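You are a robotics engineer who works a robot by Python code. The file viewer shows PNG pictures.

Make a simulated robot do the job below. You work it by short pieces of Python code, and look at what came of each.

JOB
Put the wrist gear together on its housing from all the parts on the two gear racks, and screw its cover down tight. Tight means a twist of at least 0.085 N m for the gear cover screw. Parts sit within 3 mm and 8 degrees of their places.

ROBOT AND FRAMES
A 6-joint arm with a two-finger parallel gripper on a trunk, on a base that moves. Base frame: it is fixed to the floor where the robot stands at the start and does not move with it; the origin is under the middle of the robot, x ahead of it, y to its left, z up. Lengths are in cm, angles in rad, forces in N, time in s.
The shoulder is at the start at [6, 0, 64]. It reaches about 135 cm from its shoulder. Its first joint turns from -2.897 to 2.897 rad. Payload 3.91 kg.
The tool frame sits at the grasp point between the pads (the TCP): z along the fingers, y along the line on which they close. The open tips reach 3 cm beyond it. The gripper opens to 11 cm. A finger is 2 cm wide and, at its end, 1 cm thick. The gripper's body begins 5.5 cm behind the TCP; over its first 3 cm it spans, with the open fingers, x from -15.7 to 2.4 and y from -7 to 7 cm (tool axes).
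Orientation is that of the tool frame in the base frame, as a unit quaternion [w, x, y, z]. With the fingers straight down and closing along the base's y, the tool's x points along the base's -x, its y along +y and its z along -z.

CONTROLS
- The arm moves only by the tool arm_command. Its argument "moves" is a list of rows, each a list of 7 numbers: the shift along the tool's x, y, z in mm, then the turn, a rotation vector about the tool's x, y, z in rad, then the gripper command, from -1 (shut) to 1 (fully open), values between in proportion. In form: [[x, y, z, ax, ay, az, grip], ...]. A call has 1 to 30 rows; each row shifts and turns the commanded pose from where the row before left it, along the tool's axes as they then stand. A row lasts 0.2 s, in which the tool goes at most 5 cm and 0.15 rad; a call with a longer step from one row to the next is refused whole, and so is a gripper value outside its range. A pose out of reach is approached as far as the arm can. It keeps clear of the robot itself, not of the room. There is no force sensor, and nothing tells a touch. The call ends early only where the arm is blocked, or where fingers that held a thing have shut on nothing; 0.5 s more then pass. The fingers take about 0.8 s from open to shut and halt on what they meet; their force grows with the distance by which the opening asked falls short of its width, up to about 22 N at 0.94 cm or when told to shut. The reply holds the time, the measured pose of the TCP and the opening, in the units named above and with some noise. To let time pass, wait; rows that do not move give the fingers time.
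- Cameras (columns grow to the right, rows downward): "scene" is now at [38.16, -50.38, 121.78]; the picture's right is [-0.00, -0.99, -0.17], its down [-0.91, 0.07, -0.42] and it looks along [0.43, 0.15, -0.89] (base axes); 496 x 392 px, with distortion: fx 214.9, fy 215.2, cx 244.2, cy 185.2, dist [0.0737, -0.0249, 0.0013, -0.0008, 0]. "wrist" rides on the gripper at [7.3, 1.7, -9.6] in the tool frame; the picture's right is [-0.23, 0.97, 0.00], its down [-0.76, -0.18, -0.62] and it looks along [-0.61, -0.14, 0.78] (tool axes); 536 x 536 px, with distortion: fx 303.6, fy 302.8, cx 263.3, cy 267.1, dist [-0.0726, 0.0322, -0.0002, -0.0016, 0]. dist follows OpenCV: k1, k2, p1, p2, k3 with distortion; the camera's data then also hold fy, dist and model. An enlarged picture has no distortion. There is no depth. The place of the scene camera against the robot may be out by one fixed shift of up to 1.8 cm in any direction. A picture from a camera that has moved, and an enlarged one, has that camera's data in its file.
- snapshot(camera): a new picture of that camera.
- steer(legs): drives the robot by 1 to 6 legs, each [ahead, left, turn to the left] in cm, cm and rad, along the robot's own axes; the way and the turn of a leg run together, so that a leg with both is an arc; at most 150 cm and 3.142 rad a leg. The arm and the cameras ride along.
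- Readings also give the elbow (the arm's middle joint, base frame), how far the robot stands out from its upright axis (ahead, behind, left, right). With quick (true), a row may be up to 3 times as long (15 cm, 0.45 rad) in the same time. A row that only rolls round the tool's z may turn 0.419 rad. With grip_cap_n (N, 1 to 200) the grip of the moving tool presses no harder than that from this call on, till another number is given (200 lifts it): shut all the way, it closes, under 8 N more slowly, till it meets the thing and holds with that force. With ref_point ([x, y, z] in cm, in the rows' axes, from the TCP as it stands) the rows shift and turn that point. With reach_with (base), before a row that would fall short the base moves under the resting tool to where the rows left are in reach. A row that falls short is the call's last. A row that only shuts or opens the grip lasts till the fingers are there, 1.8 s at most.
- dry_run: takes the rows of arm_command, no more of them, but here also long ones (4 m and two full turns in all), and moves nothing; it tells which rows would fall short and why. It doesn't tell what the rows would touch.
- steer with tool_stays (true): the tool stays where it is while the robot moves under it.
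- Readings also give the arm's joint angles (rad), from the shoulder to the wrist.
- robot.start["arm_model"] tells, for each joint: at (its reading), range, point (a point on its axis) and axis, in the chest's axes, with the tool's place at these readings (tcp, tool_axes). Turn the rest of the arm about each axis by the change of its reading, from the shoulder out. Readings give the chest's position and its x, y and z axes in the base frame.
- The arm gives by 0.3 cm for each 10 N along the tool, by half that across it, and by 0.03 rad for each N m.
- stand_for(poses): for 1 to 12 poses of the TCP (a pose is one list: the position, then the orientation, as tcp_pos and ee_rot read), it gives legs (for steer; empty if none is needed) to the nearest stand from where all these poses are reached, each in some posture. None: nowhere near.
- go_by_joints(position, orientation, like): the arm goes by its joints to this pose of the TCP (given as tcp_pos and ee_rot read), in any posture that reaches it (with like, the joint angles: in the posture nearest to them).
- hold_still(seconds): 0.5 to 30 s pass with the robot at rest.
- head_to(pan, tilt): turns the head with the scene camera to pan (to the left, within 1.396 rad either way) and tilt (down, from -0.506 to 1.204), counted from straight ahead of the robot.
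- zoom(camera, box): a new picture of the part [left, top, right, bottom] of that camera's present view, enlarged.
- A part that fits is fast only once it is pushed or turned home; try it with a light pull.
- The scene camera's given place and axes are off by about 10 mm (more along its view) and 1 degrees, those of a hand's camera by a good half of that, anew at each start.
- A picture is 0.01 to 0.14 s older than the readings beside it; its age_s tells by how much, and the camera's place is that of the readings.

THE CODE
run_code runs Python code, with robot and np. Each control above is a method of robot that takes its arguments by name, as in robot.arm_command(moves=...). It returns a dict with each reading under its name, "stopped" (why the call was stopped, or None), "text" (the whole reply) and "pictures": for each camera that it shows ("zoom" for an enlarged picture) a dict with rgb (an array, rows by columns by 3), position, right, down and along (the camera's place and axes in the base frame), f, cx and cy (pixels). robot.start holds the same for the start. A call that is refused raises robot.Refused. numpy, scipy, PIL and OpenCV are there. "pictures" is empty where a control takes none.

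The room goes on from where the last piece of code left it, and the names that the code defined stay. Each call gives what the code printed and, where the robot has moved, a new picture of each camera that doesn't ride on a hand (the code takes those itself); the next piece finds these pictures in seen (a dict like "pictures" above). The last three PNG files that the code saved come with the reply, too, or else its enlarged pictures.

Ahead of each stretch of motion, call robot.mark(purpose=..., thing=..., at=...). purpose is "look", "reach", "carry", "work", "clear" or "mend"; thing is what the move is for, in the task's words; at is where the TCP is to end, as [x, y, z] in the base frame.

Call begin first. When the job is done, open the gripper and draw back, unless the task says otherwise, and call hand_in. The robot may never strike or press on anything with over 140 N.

Request:
begin()

```text
The code runs in /workdir/runs/start0.
time: 0.0
tcp_pos: [22.18, -51.99, 118.76]
ee_rot: [0.0, -0.001, 1.0, -0.001]
grip_width: 11.01
joint angles: [1.272, -0.049, 0.0, 1.41, 0.002, 1.778, -1.272]
elbow: [6.31, -1.63, 123.43]
robot x, y, heading: [-0.17, -0.17, -0.002]
stands out: [38.1, 30.5, 30.5, 59.1]
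chest position: [6.04, -0.08, 63.94]
chest axes: [[1.0, 0.0, -0.0015], [0.0, 1.0, 0.0017], [0.0015, -0.0017, 1.0]]
head pan, tilt: [0.171, -0.44]
at 0 s; pictures: scene
```

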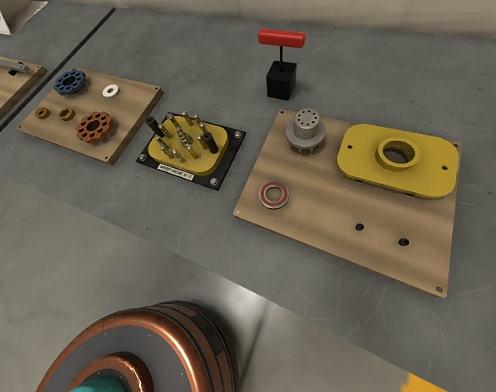

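```python
print(robot.start.keys())
print(robot.start['text'])
import pprint
pprint.pprint(robot.start['arm_model'])
p=robot.start['pictures']['scene']
print({k:v for k,v in p.items() if k!='rgb'})
z1=robot.zoom(camera='scene',box=[130,100,250,200])
z2=robot.zoom(camera='scene',box=[15,55,165,170])
z3=robot.zoom(camera='scene',box=[230,90,480,300])
print(z1['text']); print({k:v for k,v in z1['pictures']['zoom'].items() if k!='rgb'}, z1['pictures']['zoom']['rgb'].shape)
```

```text
dict_keys(['stopped', 'text', 'time', 'tcp_pos', 'ee_rot', 'grip_width', 'joint angles', 'elbow', 'robot x, y, heading', 'stands out', 'chest position', 'chest axes', 'head pan, tilt', 'pictures', 'arm_model'])
time: 0.0
tcp_pos: [22.18, -51.99, 118.76]
ee_rot: [0.0, -0.001, 1.0, -0.001]
grip_width: 11.01
joint angles: [1.272, -0.049, 0.0, 1.41, 0.002, 1.778, -1.272]
elbow: [6.31, -1.63, 123.43]
robot x, y, heading: [-0.17, -0.17, -0.002]
stands out: [38.1, 30.5, 30.5, 59.1]
chest position: [6.04, -0.08, 63.94]
chest axes: [[1.0, 0.0, -0.0015], [0.0, 1.0, 0.0017], [0.0015, -0.0017, 1.0]]
head pan, tilt: [0.171, -0.44]
{'at': [1.27235, -0.04922, 0.0, 1.40953, 0.00105, 1.77867, -1.27182],
 'axis': [[0.0015, -0.0017, -1.0],
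          [0.9558, 0.294, 0.0009],
          [0.0, 0.0, 0.0],
          [0.9558, 0.294, 0.0009],
          [0.2872, -0.9344, 0.2108],
          [0.9557, 0.2942, 0.0019],
          [0.0032, -0.0037, -1.0]],
 'point': [[-0.07, 0.08, -14.94],
           [-0.09, 0.11, 0.06],
           [-0.38, 0.97, 17.82],
           [0.32, -1.42, 59.5],
           [5.06, -16.85, 67.71],
           [15.74, -51.62, 75.56],
           [15.77, -51.64, 68.56]],
 'range': [[-2.86234, 2.86234],
           [-1.46608, 2.05949],
           [0.0, 0.0],
           [0.03491, 2.56563],
           [-2.86234, 2.86234],
           [-2.00713, 2.00713],
           [-3.00197, 3.00197]],
 'slides': [False, False, False, False, False, False, False],
 'tcp': [15.81, -51.69, 55.06],
 'tool_axes': [[-1.0, 0.0004, -0.0032],
               [0.0004, 1.0, -0.0037],
               [0.0032, -0.0037, -1.0]]}
{'position': array([ 38.16, -50.38, 121.78]), 'right': array([-3.000e-04, -9.854e-01, -1.704e-01]), 'down': array([-0.9051,  0.0728, -0.419 ]), 'along': array([ 0.4253,  0.1541, -0.8918]), 'f': 214.9, 'cx': 244.2, 'cy': 185.2, 'fy': 215.2, 'dist': array([ 0.0737, -0.0249,  0.0013, -0.0008,  0.    ]), 'model': 'radial', 'age_s': 0.035}
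3.91 times; it has an f, cx and cy of its own
{'position': array([ 38.16, -50.38, 121.78]), 'right': array([-3.000e-04, -9.854e-01, -1.704e-01]), 'down': array([-0.9051,  0.0728, -0.419 ]), 'along': array([ 0.4253,  0.1541, -0.8918]), 'f': 841.1, 'cx': 455.8, 'cy': 329.9, 'age_s': 0.035} (388, 496, 3)
at 0 s; pictures: 002_zoom.png, 003_zoom.png, 004_zoom.png
```

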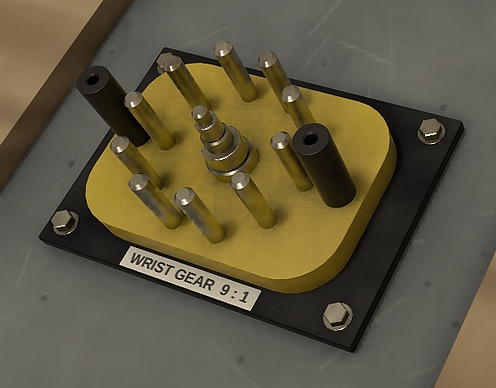

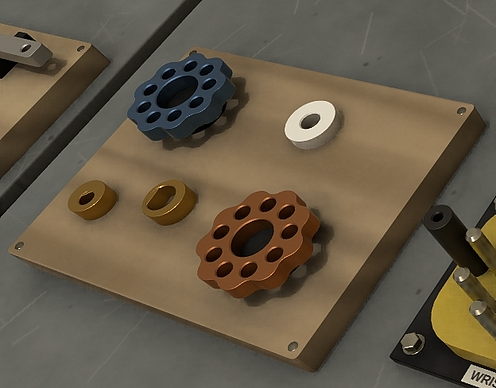

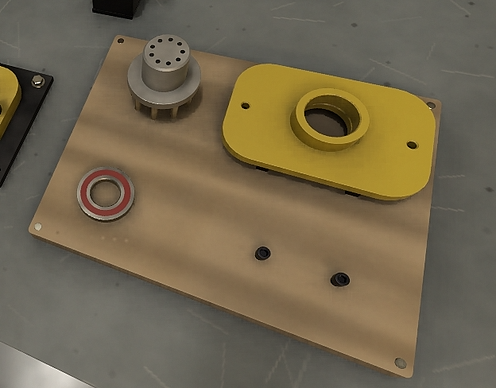

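```python
from PIL import Image
import cv2
def zs(cam,box,name=None,scale=2):
    z=robot.zoom(camera=cam,box=box)['pictures']['zoom']
    if name:
        im=Image.fromarray(z['rgb']); im=im.resize((im.width*scale,im.height*scale),Image.LANCZOS); im.save(name)
    return z
A=zs('scene',[145,112,227,177],'a.png')
B=zs('scene',[25,80,107,145],'b.png')
C=zs('scene',[265,95,347,160],'c.png')
```

```text
at 0 s; pictures: a.png, b.png, c.png
```

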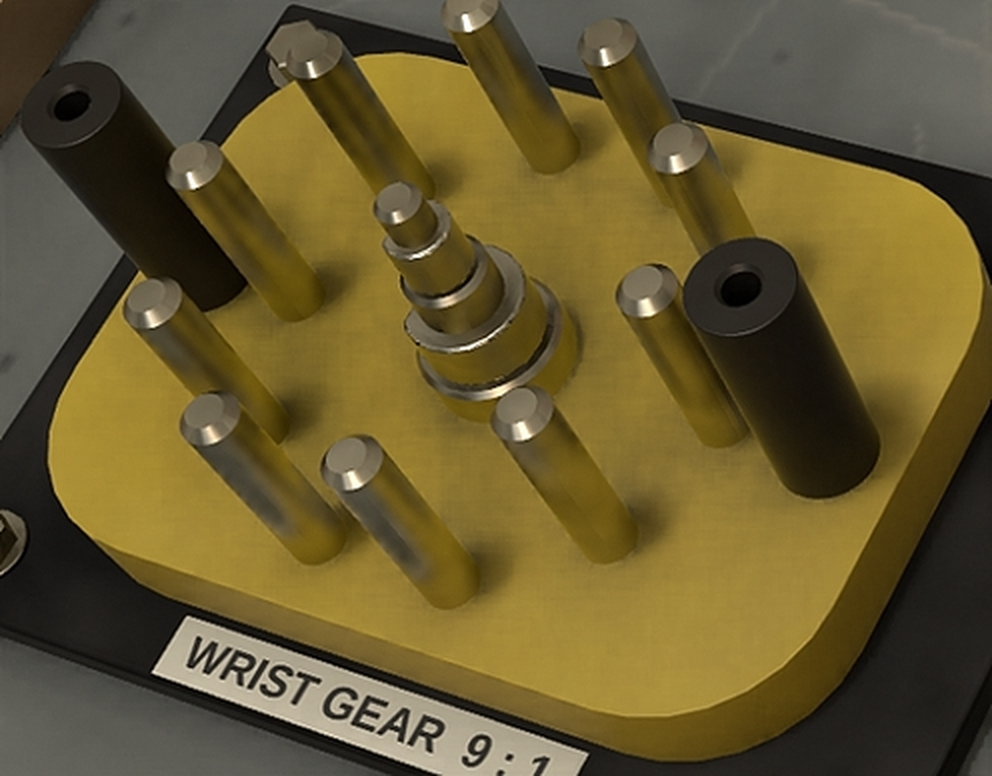

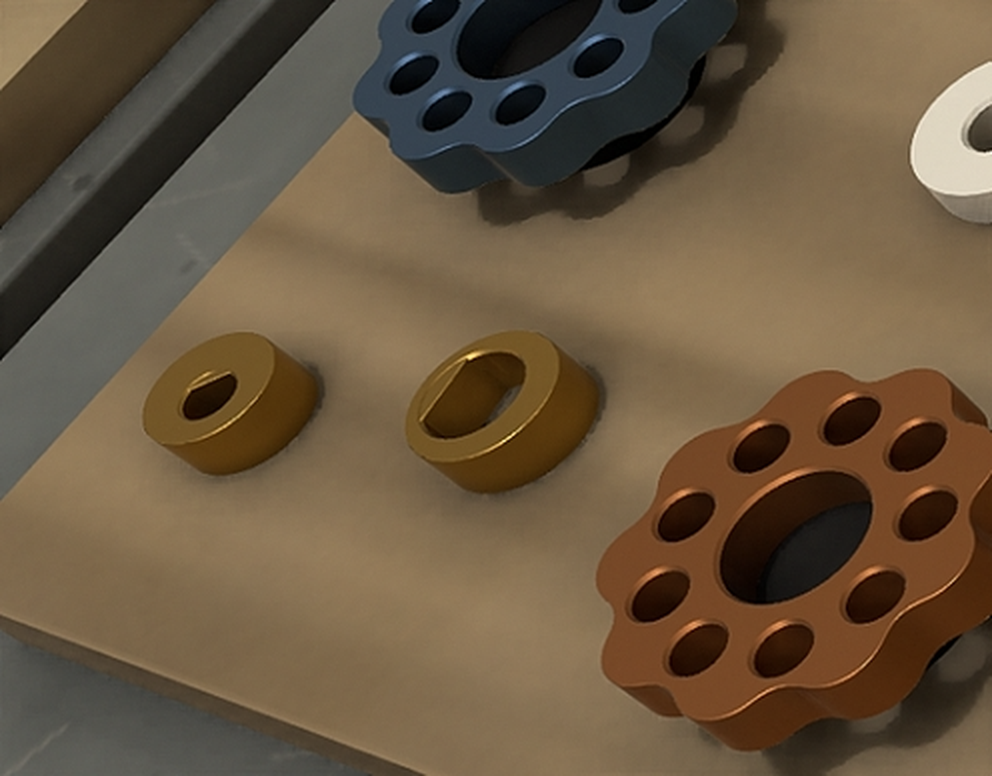

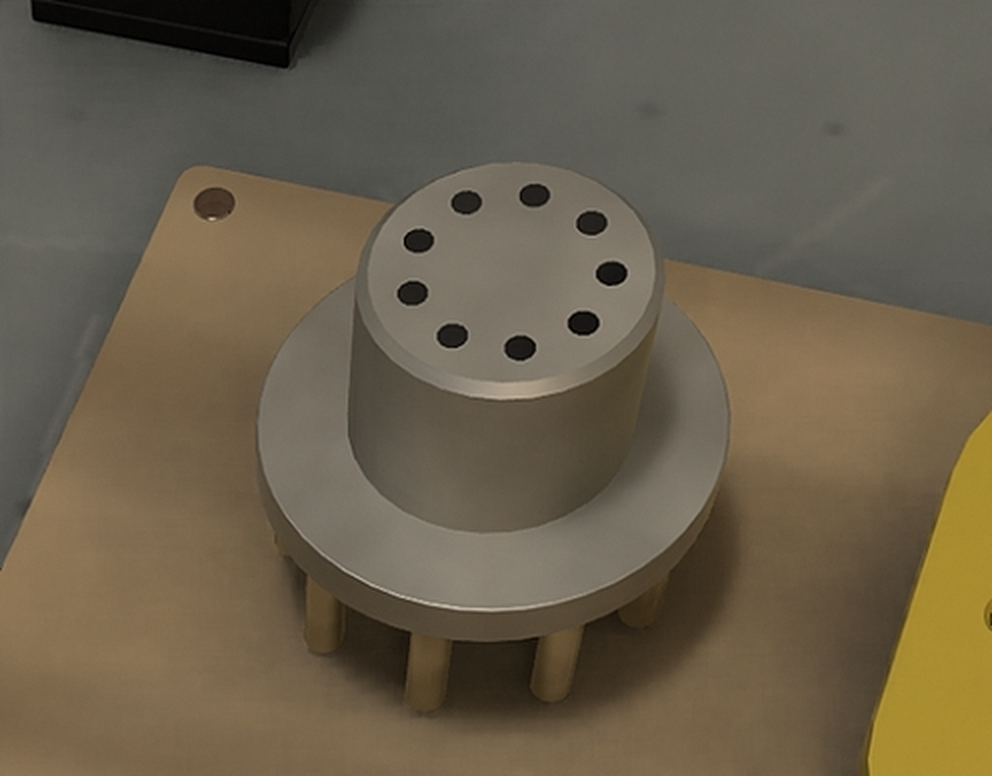

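```python
A2=zs('scene',[240,22,340,102],'a.png')
B2=zs('scene',[330,110,465,217],'b.png')
C2=zs('scene',[340,205,422,270],'c.png')
```

```text
at 0 s; pictures: a.png, b.png, c.png
```

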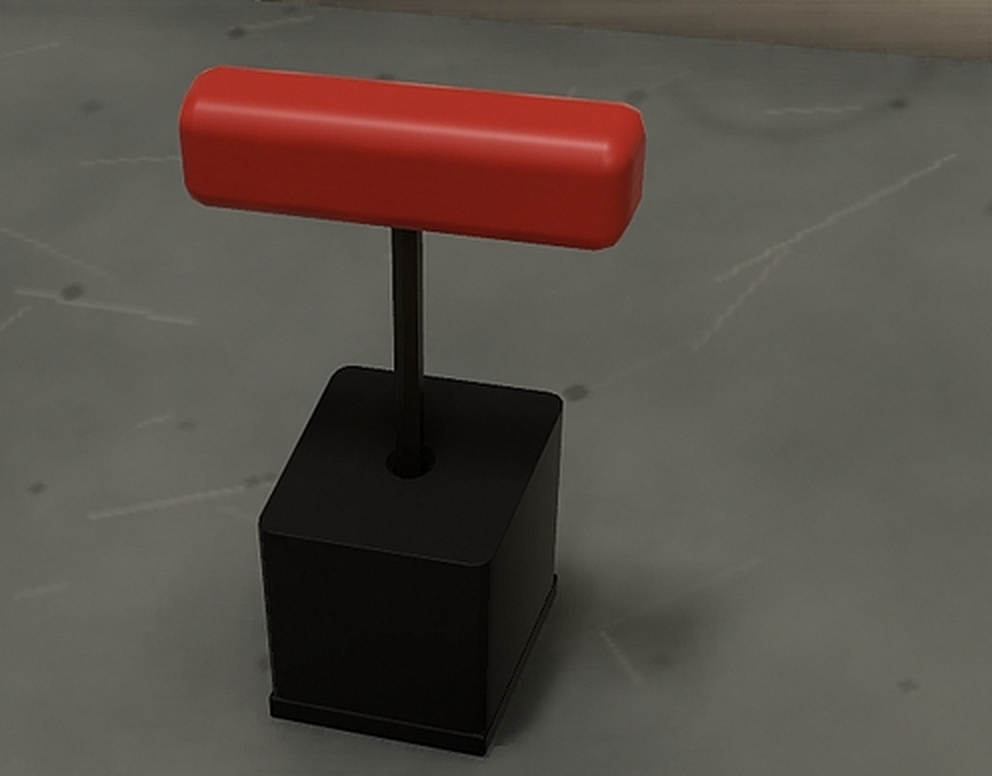

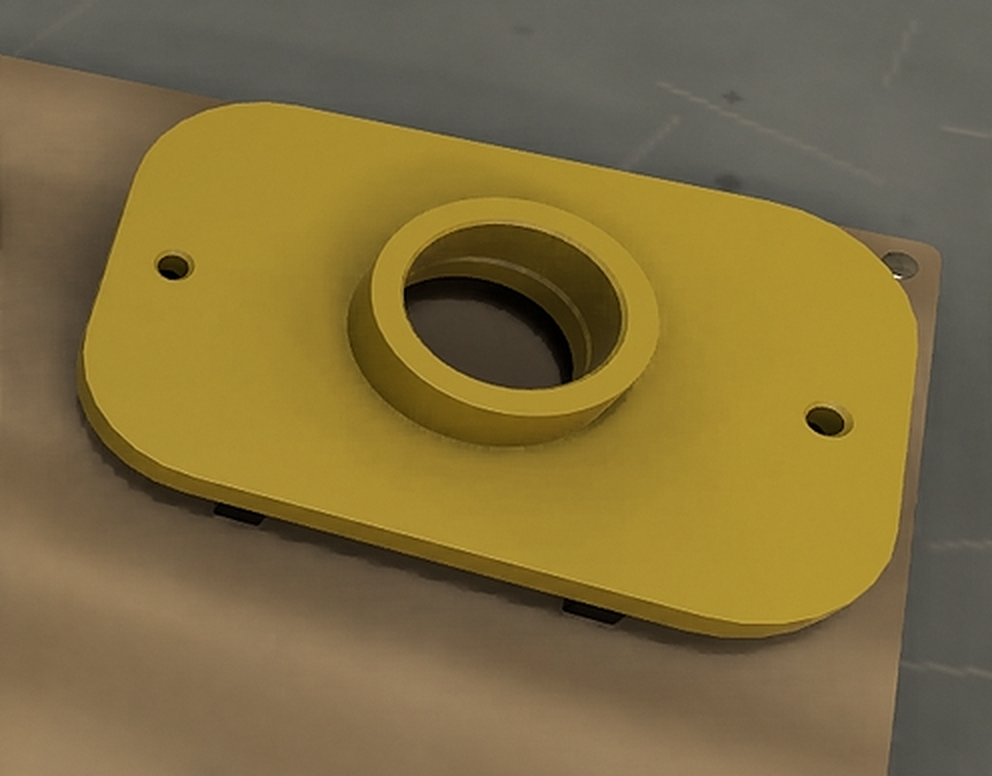

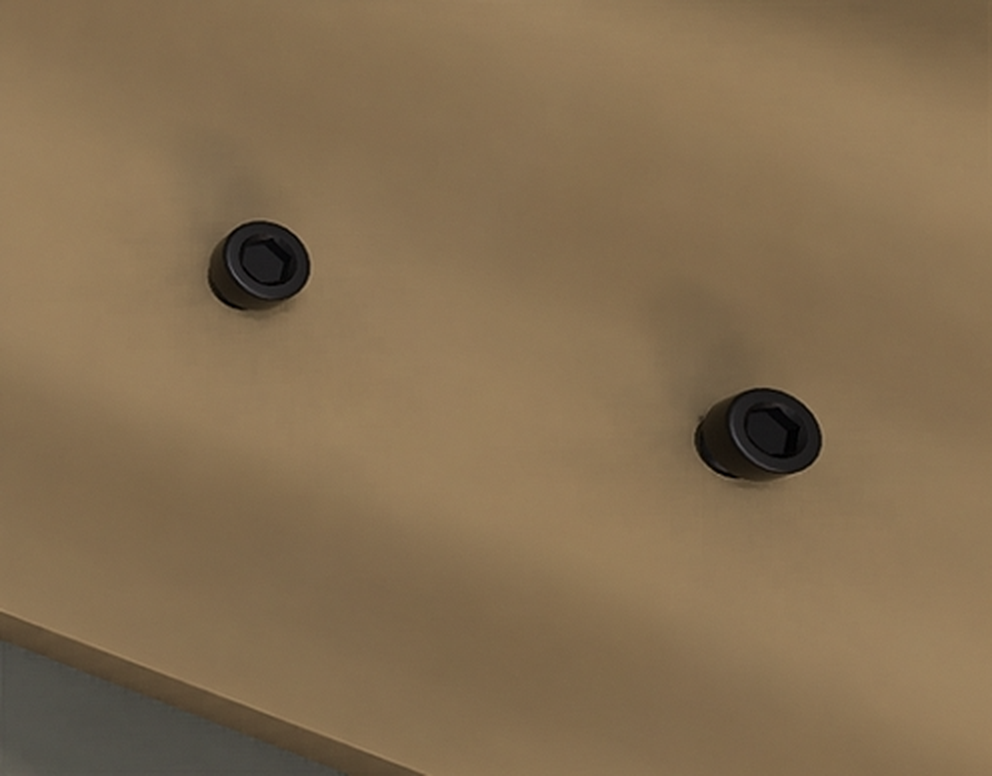

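```python
A3=zs('scene',[45,55,127,120],'a.png')
B3=zs('scene',[232,162,314,227],'b.png')
w=robot.snapshot(camera='wrist'); print(w['text'])
W0=w['pictures']['wrist']; print({k:v for k,v in W0.items() if k!='rgb'})
Image.fromarray(W0['rgb']).resize((1072,1072),Image.LANCZOS).save('c.png')
```

```text
taken
{'position': array([ 14.85, -50.39, 128.29]), 'right': array([ 2.287e-01,  9.736e-01, -4.000e-04]), 'down': array([ 0.7618, -0.1787,  0.6227]), 'along': array([ 0.6062, -0.1427, -0.7825]), 'f': 303.6, 'cx': 263.3, 'cy': 267.1, 'fy': 302.8, 'dist': array([-0.0726,  0.0322, -0.0002, -0.0016,  0.    ]), 'model': 'radial', 'age_s': 0.017}
at 0 s; pictures: a.png, b.png, c.png
```

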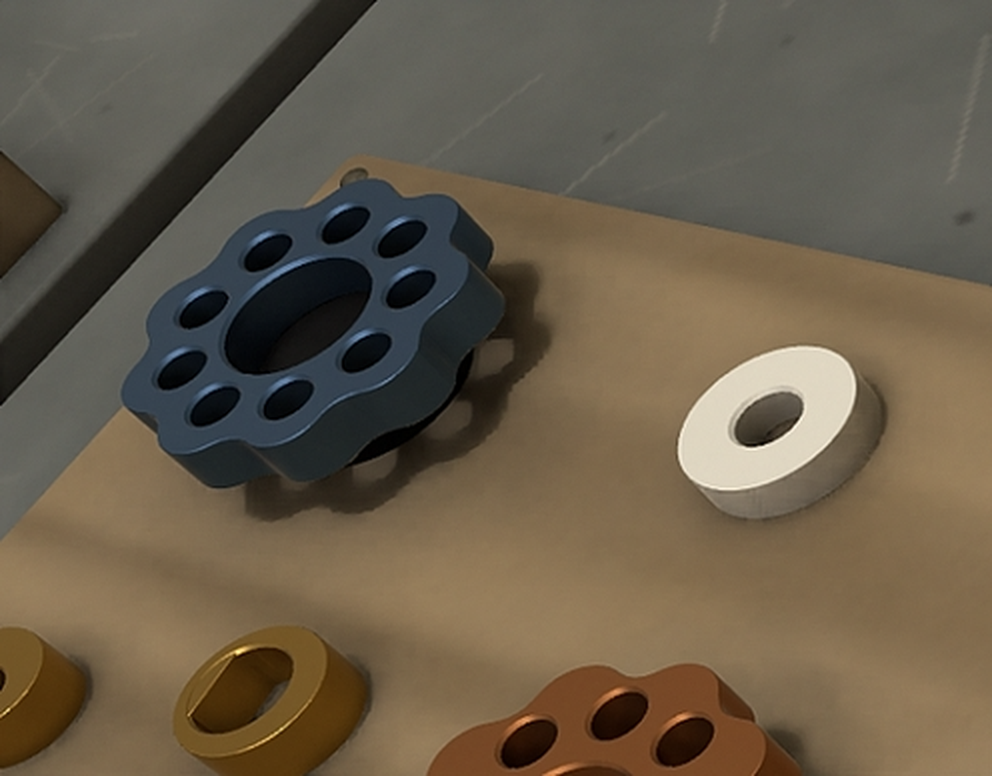

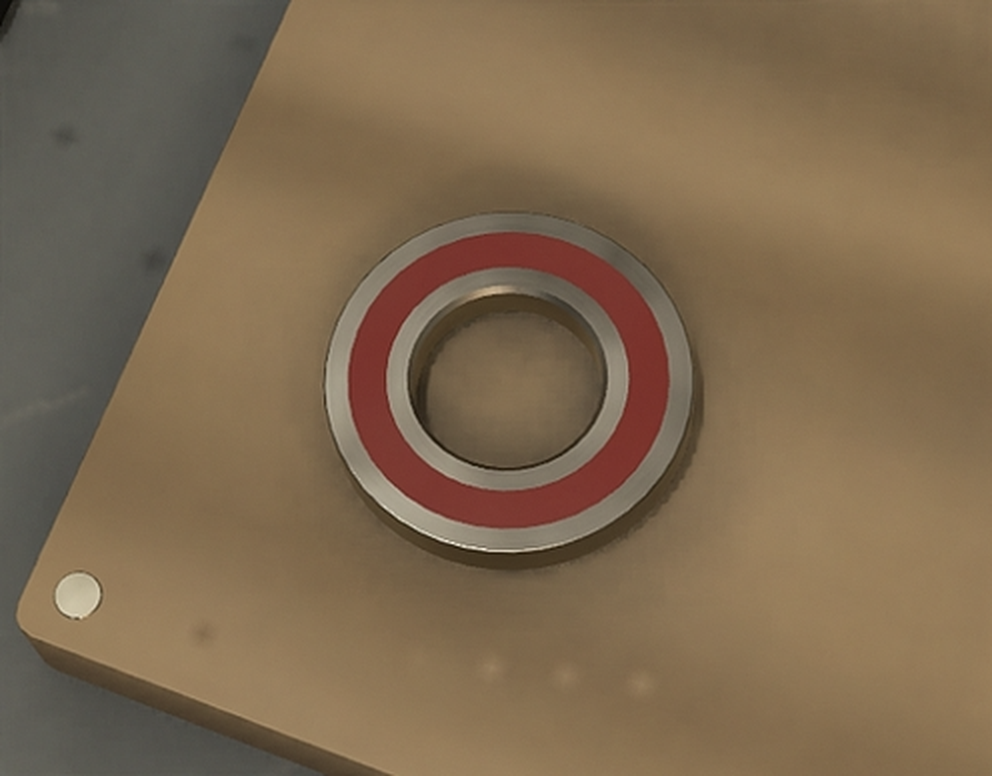

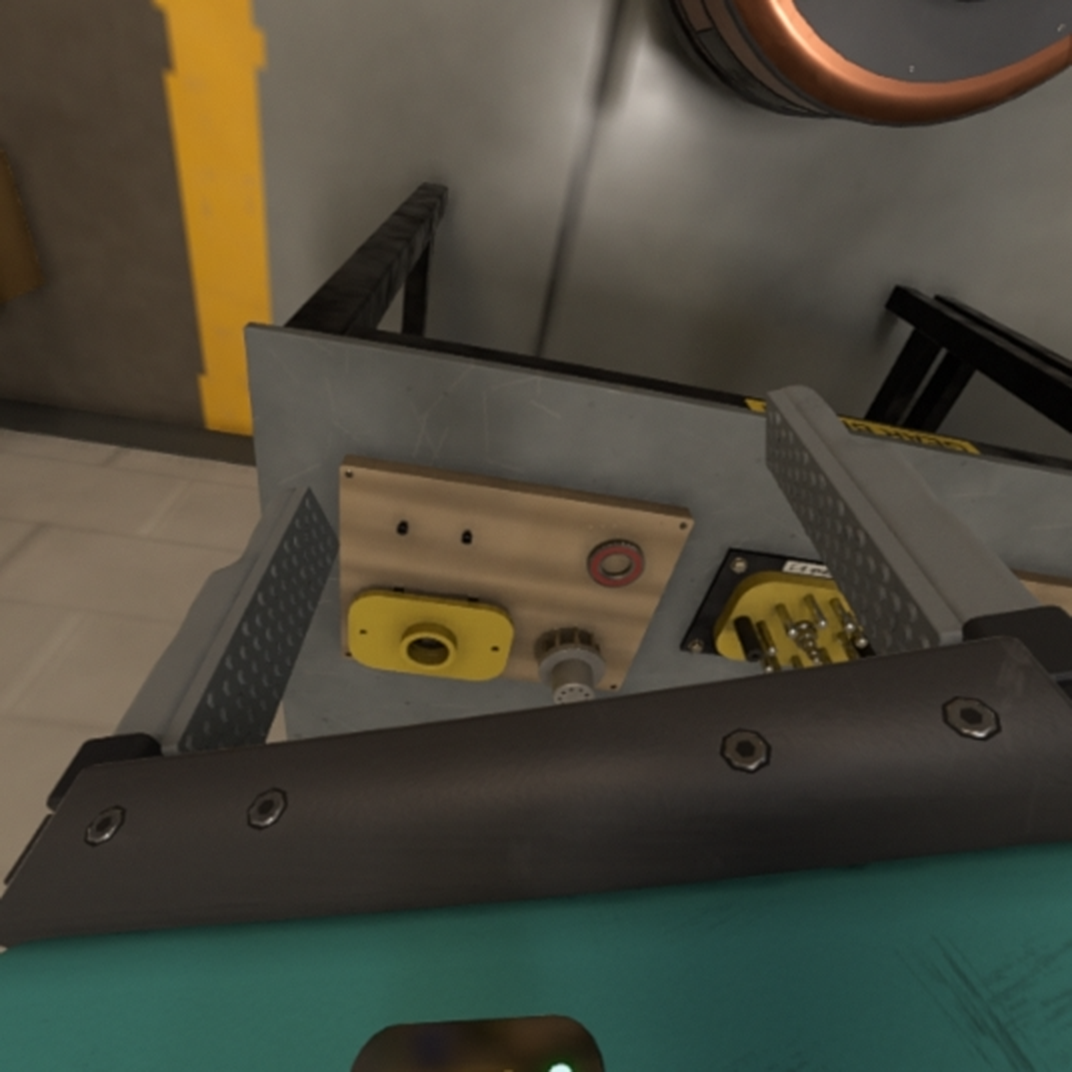

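```python
from scipy.spatial.transform import Rotation as Rot
from scipy.optimize import least_squares
np.set_printoptions(precision=3,suppress=True,linewidth=150)
def camR(p): 
    R=np.array([p['right'],p['down'],p['along']]).T
    u,s,vt=np.linalg.svd(R); return u@vt
def Kof(p): return np.array([[p['f'],0,p['cx']],[0,p.get('fy',p['f']),p['cy']],[0,0,1.]])
def ray(p,uv):
    uv=np.array(uv,float).reshape(-1,1,2)
    d=p.get('dist',None)
    n=cv2.undistortPoints(uv,Kof(p),np.array(d,float) if d is not None else None).reshape(-1,2)
    v=np.c_[n,np.ones(len(n))]@camR(p).T
    return v/np.linalg.norm(v,axis=1,keepdims=True)
def onz(p,uv,z):
    v=ray(p,uv); c=np.array(p['position']); t=(z-c[2])/v[:,2]
    return c+v*t[:,None]
def proj(p,X):
    X=np.array(X,float).reshape(-1,3)
    Xc=(X-np.array(p['position']))@camR(p)
    d=p.get('dist',None)
    uv,_=cv2.projectPoints(Xc,np.zeros(3),np.zeros(3),Kof(p),np.array(d,float) if d is not None else None)
    return uv.reshape(-1,2)
def tri(obs):
    A=np.zeros((3,3));b=np.zeros(3)
    for p,uv in obs:
        v=ray(p,uv)[0];M=np.eye(3)-np.outer(v,v);A+=M;b+=M@np.array(p['position'])
    X=np.linalg.solve(A,b)
    return X,[float(np.linalg.norm(np.cross(X-np.array(p['position']),ray(p,uv)[0]))) for p,uv in obs]
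S0=robot.start['pictures']['scene']
for a,b in [((237,214),(683,525)),((440,289),(349,474)),((281,112),(613,687)),((458,147),(348,654)),((213.5,181),(738,565)),((238,134),(696,646)),((274,194),(616,565)),((351,146),(495,649)),((445,168),(363,632))]:
    print(tri([(S0,a),(W0,np.array(b)/2-.25)]))
WZ=zs('wrist',[330,255,440,345],'a.png')
WZ2=zs('wrist',[160,215,360,365],'b.png')
```

```text
(array([ 49.332, -43.804,  86.73 ]), [0.7357096608437685, 0.7357096608437789])
(array([ 38.491, -71.076,  84.725]), [0.4867860954317741, 0.4867860954318004])
(array([ 72.567, -52.982,  84.985]), [0.8203839222709403, 0.8203839222709295])
(array([ 60.302, -80.992,  84.581]), [0.3456334923667237, 0.3456334923667078])
(array([ 56.557, -38.806,  85.522]), [0.7686979359465552, 0.7686979359465521])
(array([ 67.524, -43.424,  85.297]), [0.690950725990497, 0.6909507259904861])
(array([ 52.929, -50.238,  86.172]), [0.6464625713612343, 0.6464625713612382])
(array([ 61.782, -64.479,  85.829]), [0.45776974361364997, 0.4577697436136456])
(array([ 55.825, -76.876,  86.084]), [0.4435179444335695, 0.4435179444335641])
at 0 s; pictures: a.png, b.png
```

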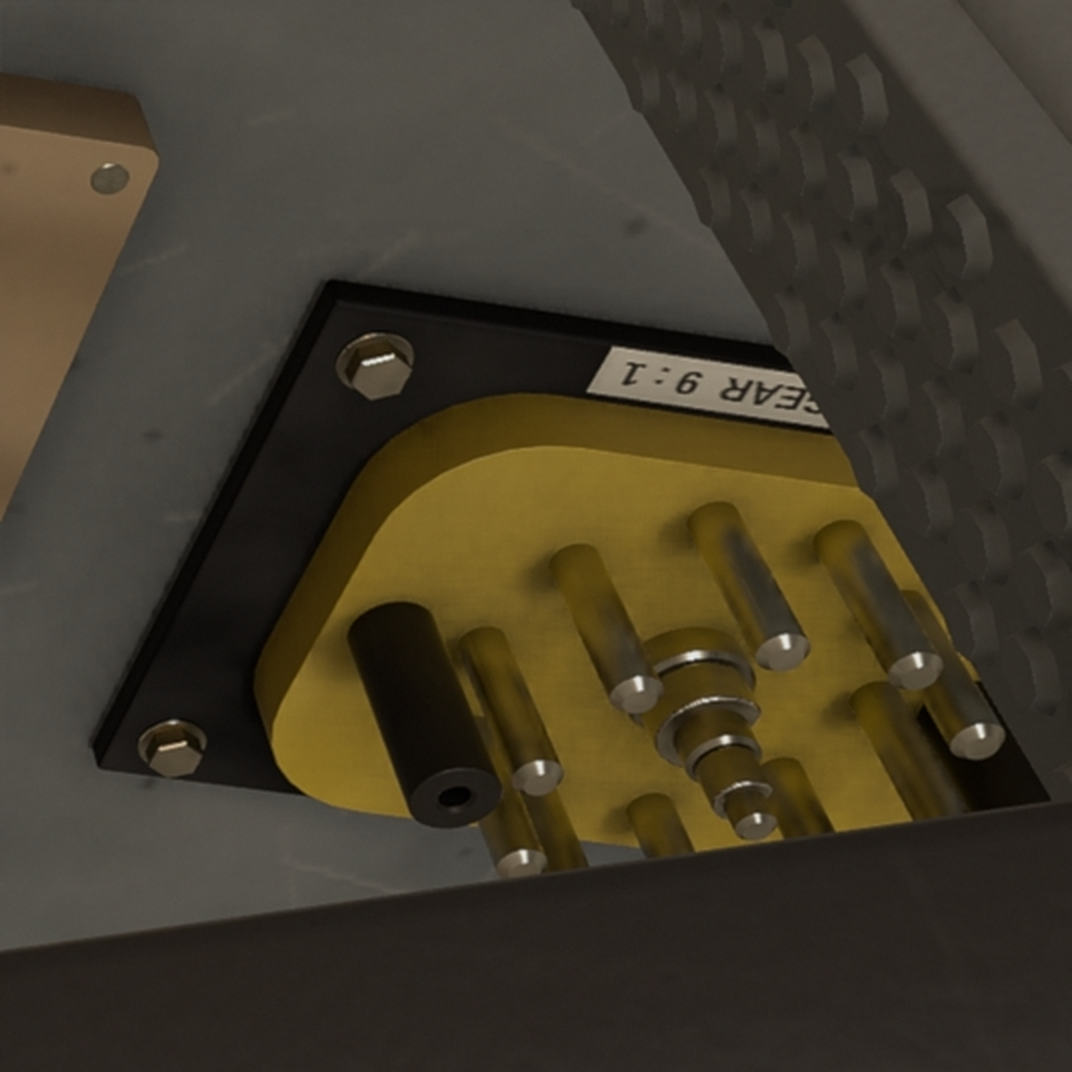

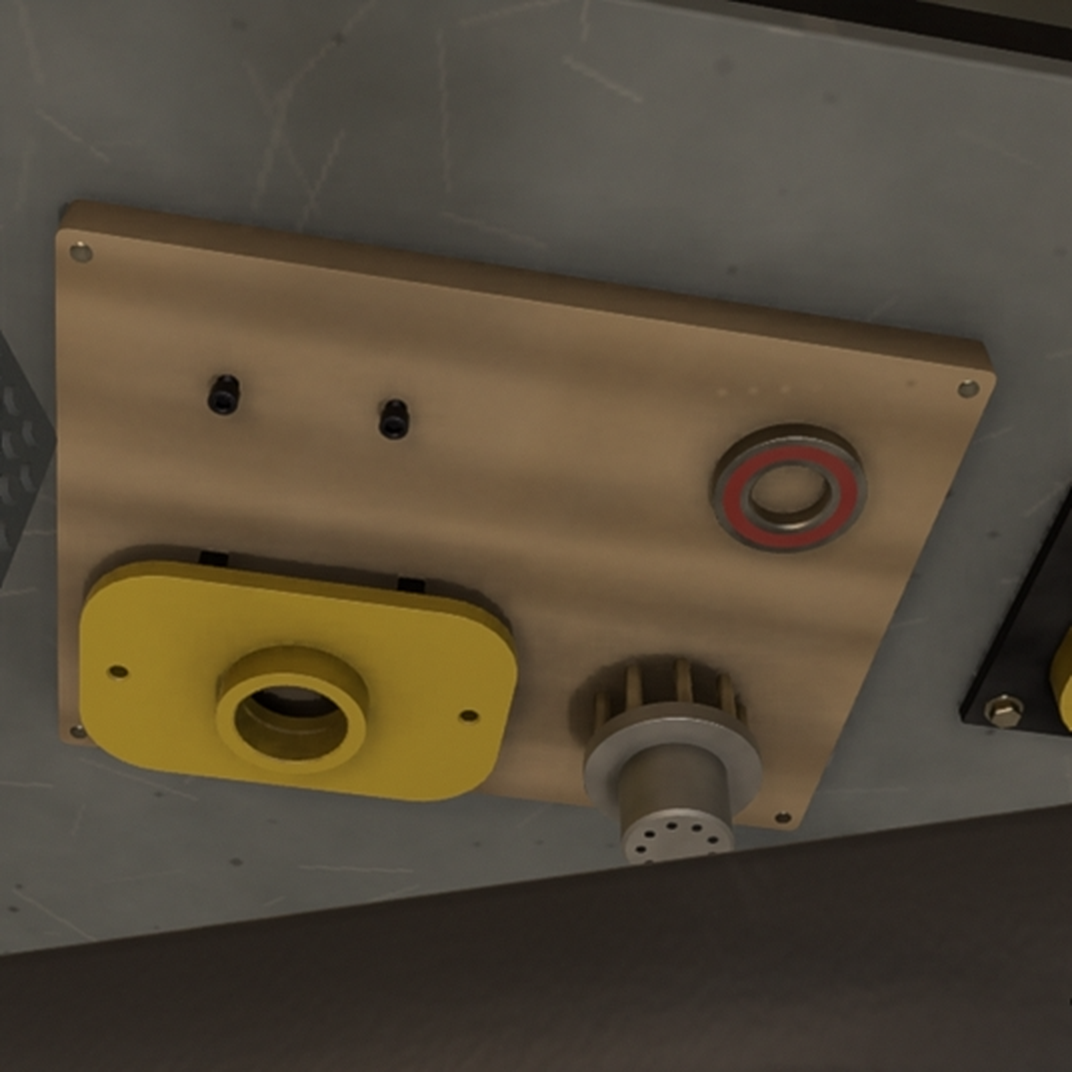

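```python
def u2(uv,s=2): return (np.array(uv,float)+.5)/s-.5
pinsA=[(470,8),(607,40),(678,145),(647,288),(521,411),(349,459),(208,414),(151,300),(194,162),(310,52)]
pinsW={2:(519,864),3:(538,779),4:(636,697),5:(783,654),6:(916,672),7:(977,743)}
for i,uv in pinsW.items(): print(tri([(A,u2(pinsA[i])),(WZ,u2(uv))]))
print('shaft',tri([(A,u2((397,200))),(WZ,u2((754,827)))]))
print('post',tri([(A,u2((740,285))),(WZ,u2((455,797)))]))
P=onz(A,u2(pinsA),90.5);c=P.mean(0);print(c,np.linalg.norm(P-c,axis=1),np.degrees(np.arctan2(*(P-c)[:,1::-1].T)))
print(onz(A,u2([(397,200),(740,285),(71,103)]),90.5))
def wid(p,a,b,z):
    X=onz(p,u2([a,b]),z); return np.linalg.norm(X[0]-X[1]),X.mean(0)
print('pin',wid(A,(617,302),(676,280),90.3))
print('brg',wid(B3,(324,382),(693,382),86),wid(B3,(410,382),(607,382),86))
print('hub',wid(C,(355,280),(664,280),92),wid(C,(257,425),(730,425),88.5))
print('cover',wid(B2,(404,295),(624,318),87),wid(B2,(371,295),(660,320),87))
print('s0',wid(A,(418,365),(560,310),86.8),'s1',wid(A,(406,325),(526,275),88),'s2',wid(A,(402,285),(484,255),89),'s3',wid(A,(385,245),(452,215),90))
def rect(p,c,z,half,res=800,ang=0):
    # top view: up = +x, left = +y
    g=(np.arange(res)-(res-1)/2)*2*half/res
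    dy,dx=np.meshgrid(-g,-g)
    X=np.stack([c[0]+dx,c[1]+dy,np.full_like(dx,z)],-1).reshape(-1,3)
    if 'dist' in p: uv=proj(p,X)
    else:
        Xc=(X-p['position'])@camR(p); uv=Xc[:,:2]/Xc[:,2:]*p['f']+[p['cx'],p['cy']]
    uv=uv.reshape(res,res,2).astype(np.float32)
    return cv2.remap(p['rgb'],uv[...,0],uv[...,1],cv2.INTER_CUBIC)
O=zs('scene',[55,95,137,160])
cb=onz(S0,(71,81),87)[0]; co=onz(S0,(94,126),87)[0]; print(cb,co)
Image.fromarray(np.hstack([rect(A3,cb,87,5.5,600),rect(O,co,87,5.5,600)])).save('a.png')
```

```text
(array([ 65.493, -37.703,  91.53 ]), [0.669413791661608, 0.6694137916616091])
(array([ 62.789, -37.417,  91.547]), [0.6307047823870473, 0.6307047823870433])
(array([ 60.677, -35.66 ,  91.621]), [0.6287669848284377, 0.6287669848284214])
(array([ 60.069, -33.014,  91.658]), [0.631041705832771, 0.6310417058327811])
(array([ 61.094, -30.577,  91.743]), [0.6133091096996274, 0.6133091096996318])
(array([ 63.182, -29.378,  92.   ]), [0.6023489861931579, 0.6023489861931713])
shaft (array([ 64.197, -33.574,  92.443]), [0.6342490388316595, 0.6342490388316518])
post (array([ 62.159, -39.172,  92.158]), [0.6482169864070307, 0.6482169864070368])
[ 65.953 -32.045  90.5  ] [4.588 4.583 4.601 4.634 4.661 4.612 4.572 4.577 4.611 4.708] [  -5.533  -41.402  -77.856 -114.038 -149.58   174.596  138.515  102.289   65.827   30.96 ]
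[[ 66.476 -31.709  90.5  ]
 [ 63.917 -37.83   90.5  ]
 [ 69.53  -25.223  90.5  ]]
pin (np.float64(1.0088688418803602), array([ 64.172, -36.183,  90.3  ]))
brg (np.float64(5.455275708941557), array([ 53.076, -49.527,  86.   ])) (np.float64(2.912080008853249), array([ 53.074, -49.553,  86.   ]))
hub (np.float64(4.2111904631216115), array([ 63.929, -55.961,  92.   ])) (np.float64(7.018182001699975), array([ 64.174, -56.009,  88.5  ]))
cover (np.float64(4.500591071645523), array([ 58.769, -70.368,  87.   ])) (np.float64(5.912645822954439), array([ 58.743, -70.368,  87.   ]))
s0 (np.float64(2.720178922424774), array([ 66.423, -31.718,  86.8  ])) s1 (np.float64(2.259137768005398), array([ 66.32, -31.83,  88.  ])) s2 (np.float64(1.492815270265671), array([ 66.182, -31.876,  89.   ])) s3 (np.float64(1.2207208456675167), array([ 66.23 , -31.889,  90.   ]))
[90.223  3.793 87.   ] [73.079 -8.445 87.   ]
at 0 s; pictures: a.png
```

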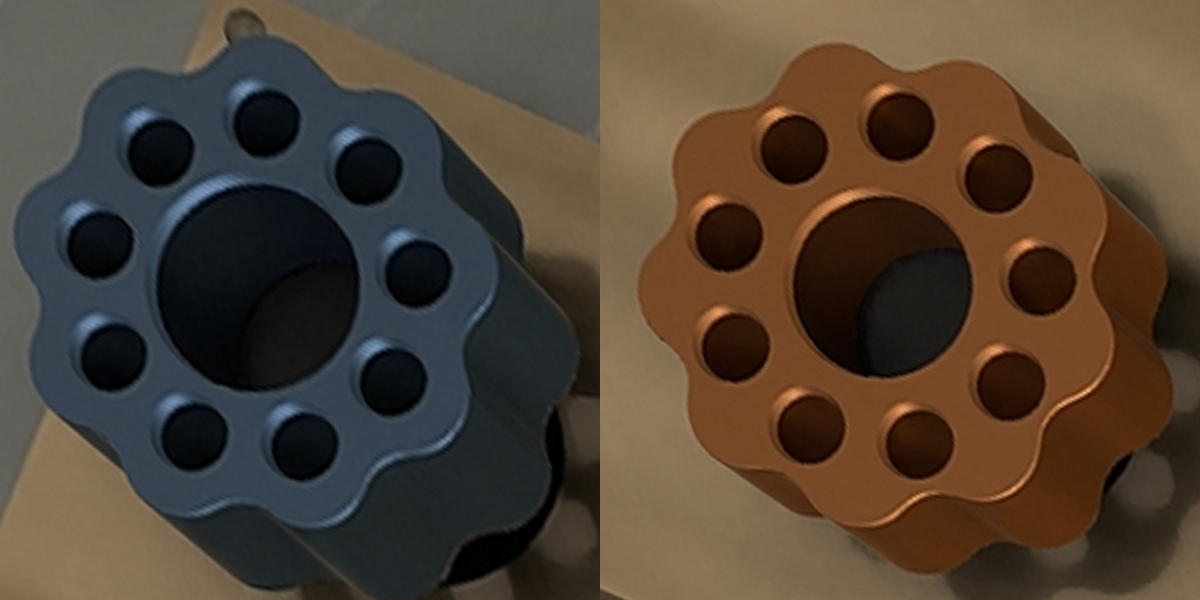

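```python
c1=onz(B,u2((480,397)),86.8)[0]; c2=onz(B,u2((208,390)),86.8)[0]; c3=onz(A3,u2((768,418)),86.2)[0]; print(c1,c2,c3)
Image.fromarray(np.hstack([rect(B,c1,86.8,2.5,500),rect(B,c2,86.8,2.5,500),rect(A3,c3,86.2,2.5,500)])).save('a.png')
def zavg(cam,box,n=4):
    zz=[robot.zoom(camera=cam,box=box)['pictures']['zoom'] for i in range(n)]
    z=dict(zz[0]); z['rgb']=np.mean([q['rgb'].astype(float) for q in zz],0).round().astype(np.uint8)
    for k in ['position','right','down','along']: z[k]=np.mean([q[k] for q in zz],0)
    z['all']=[(q['position'],q['along']) for q in zz]
    return z
SH=zavg('scene',[170,122,200,150]); Image.fromarray(SH['rgb']).resize((SH['rgb'].shape[1]*2,SH['rgb'].shape[0]*2),Image.LANCZOS).save('b.png')
SW=zavg('wrist',[390,313,420,343]); Image.fromarray(SW['rgb']).resize((900,900),Image.LANCZOS).save('c.png'); print(SW['all'],SW['f'],SH['f'])
print(robot.snapshot(camera='wrist').keys())
```

```text
[78.642  1.453 86.8  ] [80.041  8.96  86.8  ] [85.469 -8.583 86.2  ]
[(array([ 14.85, -50.39, 128.29]), array([ 0.606, -0.143, -0.782])), (array([ 14.85, -50.39, 128.29]), array([ 0.606, -0.143, -0.782])), (array([ 14.85, -50.39, 128.29]), array([ 0.606, -0.143, -0.782])), (array([ 14.85, -50.39, 128.29]), array([ 0.606, -0.143, -0.782]))] 4524.1 3000.6
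dict_keys(['stopped', 'text', 'taken', 'pictures'])
at 0 s; pictures: a.png, b.png, c.png
```

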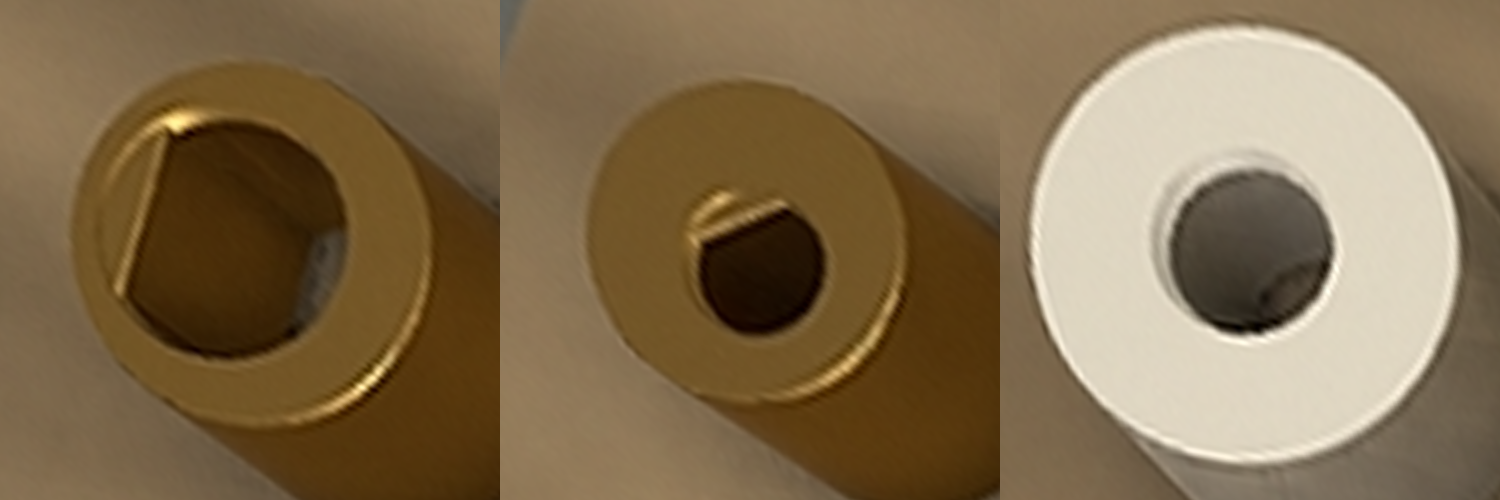

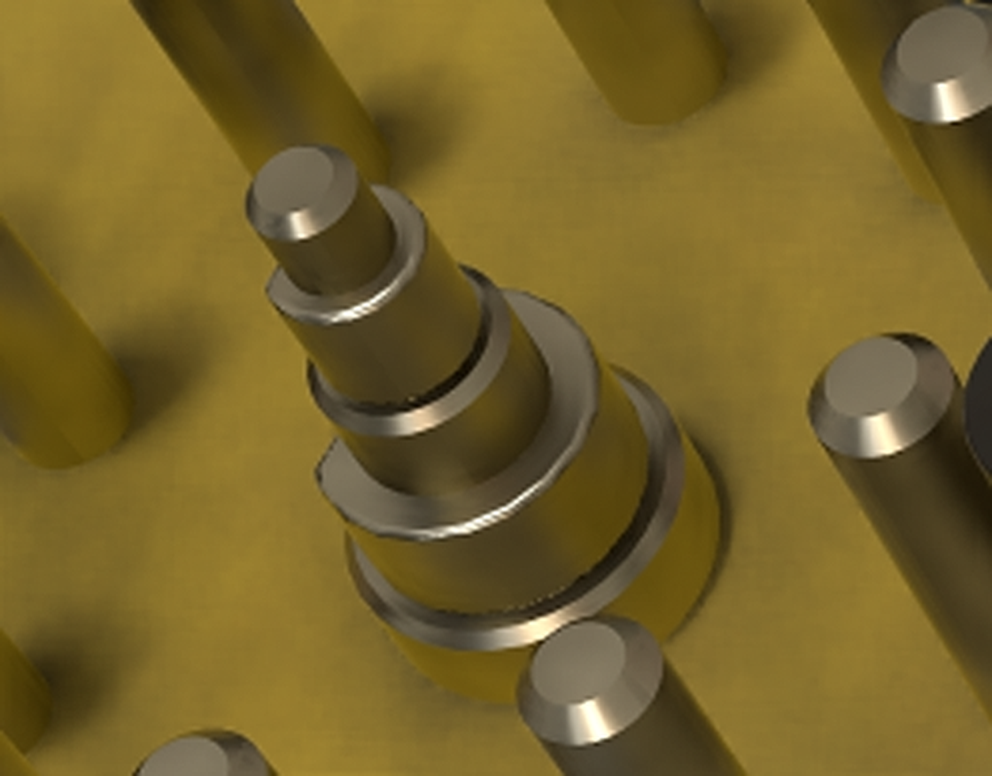

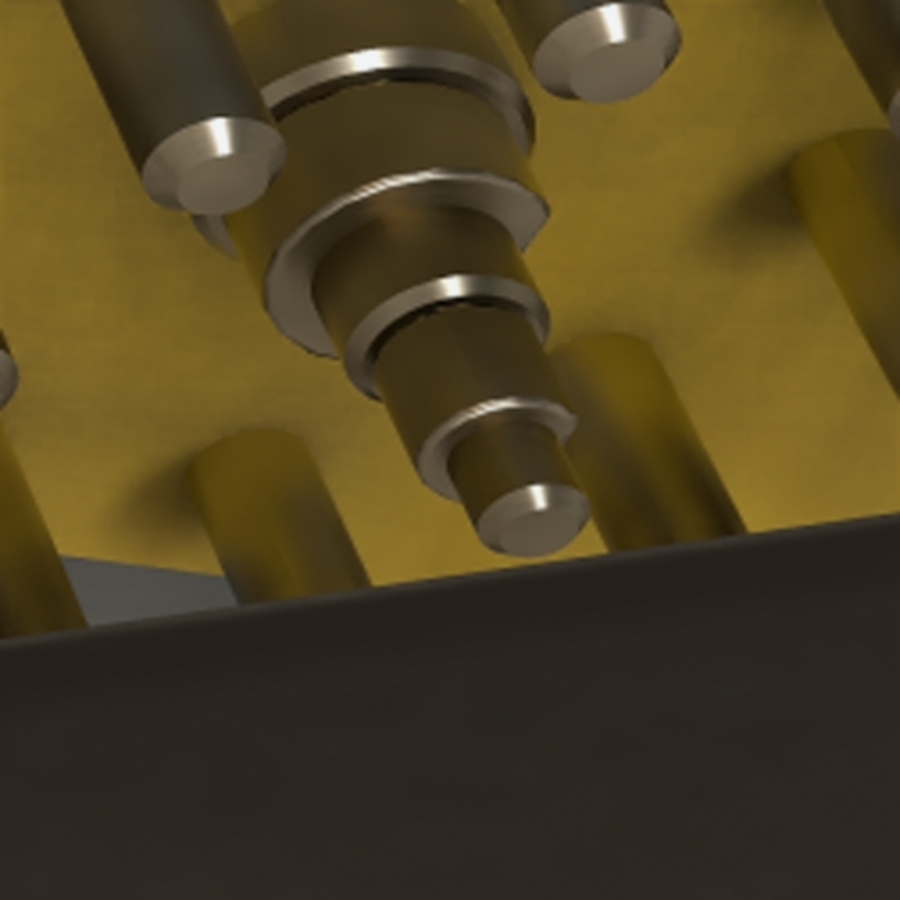

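```python
FL=zs('wrist',[30,230,190,390],'a.png')
FR=zs('wrist',[370,180,530,340],'b.png')
```

```text
at 0 s; pictures: a.png, b.png
```

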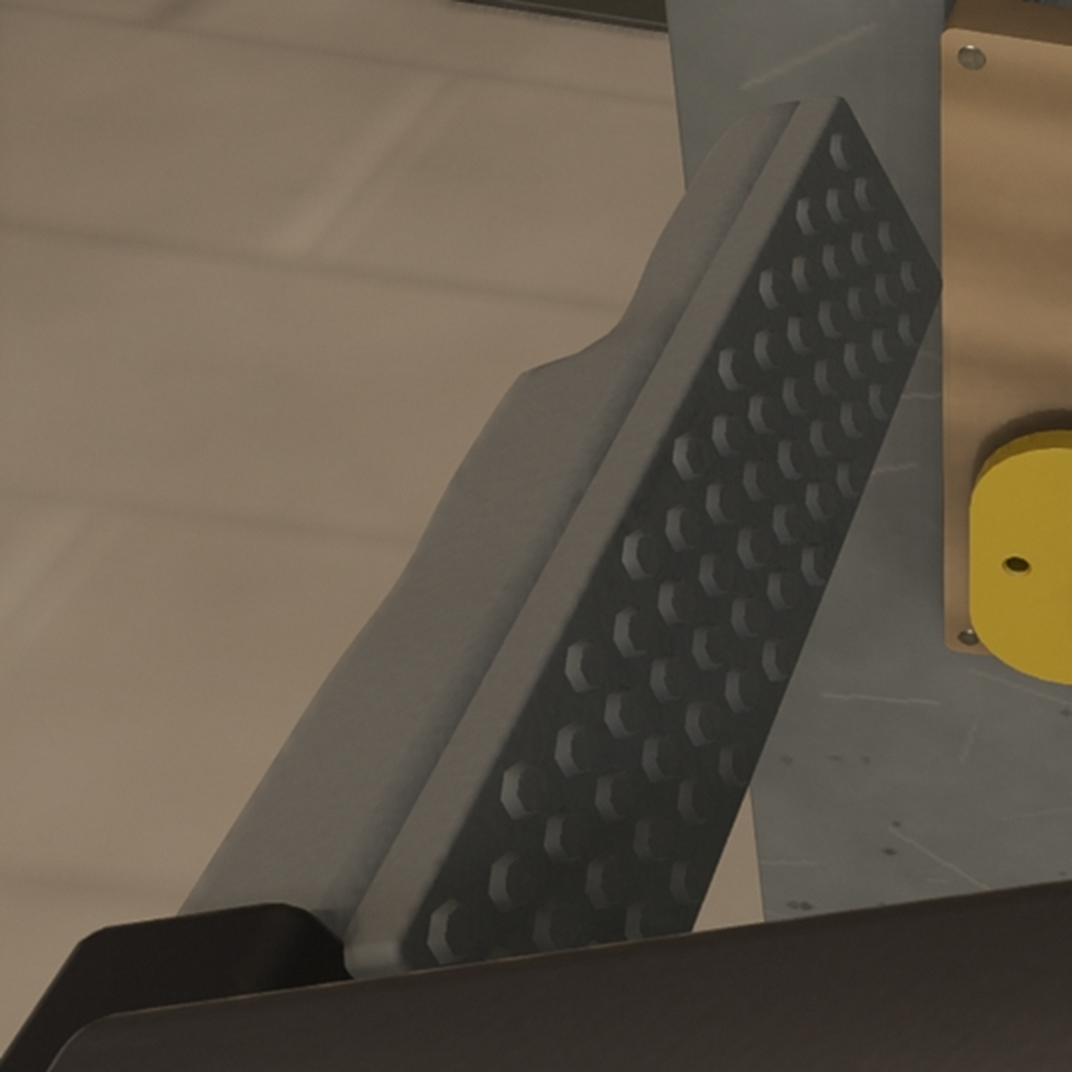

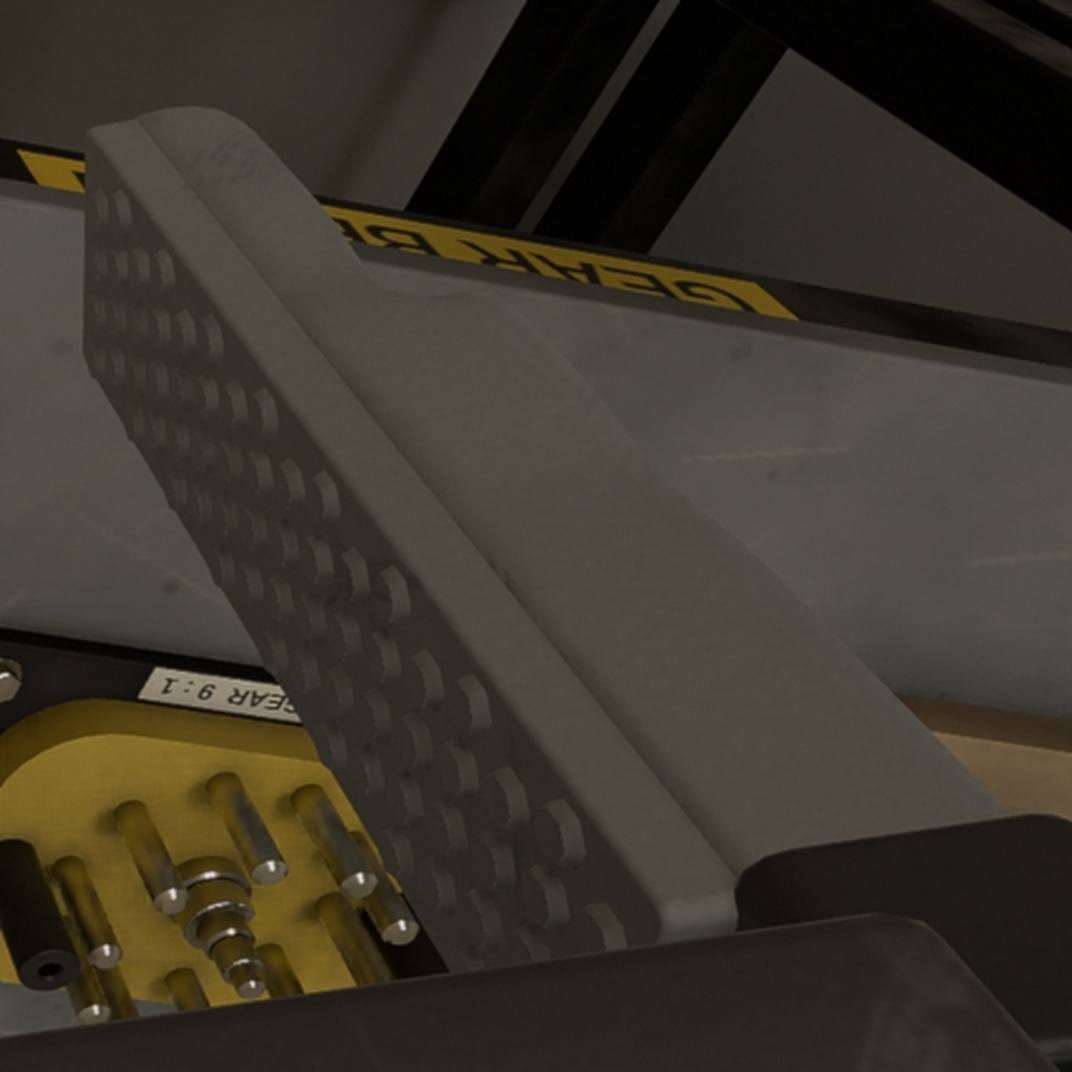

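```python
def q2R(q): return Rot.from_quat([q[1],q[2],q[3],q[0]]).as_matrix()
def R2q(R): q=Rot.from_matrix(R).as_quat(); return [q[3],q[0],q[1],q[2]]
R0=q2R(robot.start['ee_rot']); p0=np.array(robot.start['tcp_pos'])
Rtc0=R0.T@camR(W0); ptc0=np.array([7.3,1.7,-9.6]); print(Rtc0.T, R0.T@(W0['position']-p0))
def intool(p,Rtc=None,ptc=None):
    q=dict(p); R=Rtc0 if Rtc is None else Rtc
    q['position']=ptc0 if ptc is None else ptc; q['right'],q['down'],q['along']=R.T; return q
def onplane(p,uv,ax,val):
    v=ray(p,uv); c=np.array(p['position']); t=(val-c[ax])/v[:,ax]
    return c+v*t[:,None]
print(onplane(intool(FL),u2([(841,96),(797,101),(755,112),(690,185),(615,330),(525,373),(420,550),(330,680),(180,912),(400,960)]),0,1.0))
print(onplane(intool(FR),u2([(87,131),(137,118),(222,112),(330,215),(385,290),(485,292),(650,460),(1005,815),(665,925)]),0,1.0))
print(onplane(intool(FL),u2([(841,96),(943,283)]),2,3.0),onplane(intool(FR),u2([(87,131),(84,358)]),2,3.0))
```

```text
[[-0.231  0.973 -0.002]
 [-0.761 -0.181 -0.622]
 [-0.606 -0.142  0.783]] [ 7.327  1.596 -9.533]
[[ 1.    -4.846  1.766]
 [ 1.    -5.203  1.825]
 [ 1.    -5.517  1.794]
 [ 1.    -5.721  0.988]
 [ 1.    -5.657 -0.533]
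 [ 1.    -6.153 -0.801]
 [ 1.    -6.133 -2.257]
 [ 1.    -6.205 -3.144]
 [ 1.    -6.25  -4.482]
 [ 1.    -4.881 -4.921]]
[[ 1.     5.239  1.72 ]
 [ 1.     5.559  1.752]
 [ 1.     6.029  1.604]
 [ 1.     6.117  0.188]
 [ 1.     6.068 -0.645]
 [ 1.     6.489 -0.836]
 [ 1.     6.507 -2.386]
 [ 1.     6.552 -4.679]
 [ 1.     5.253 -4.943]]
[[ 0.316 -5.557  3.   ]
 [-1.622 -5.572  3.   ]] [[ 0.287  5.639  3.   ]
 [-1.655  5.64   3.   ]]
at 0 s; pictures: none, as the robot has not moved
```

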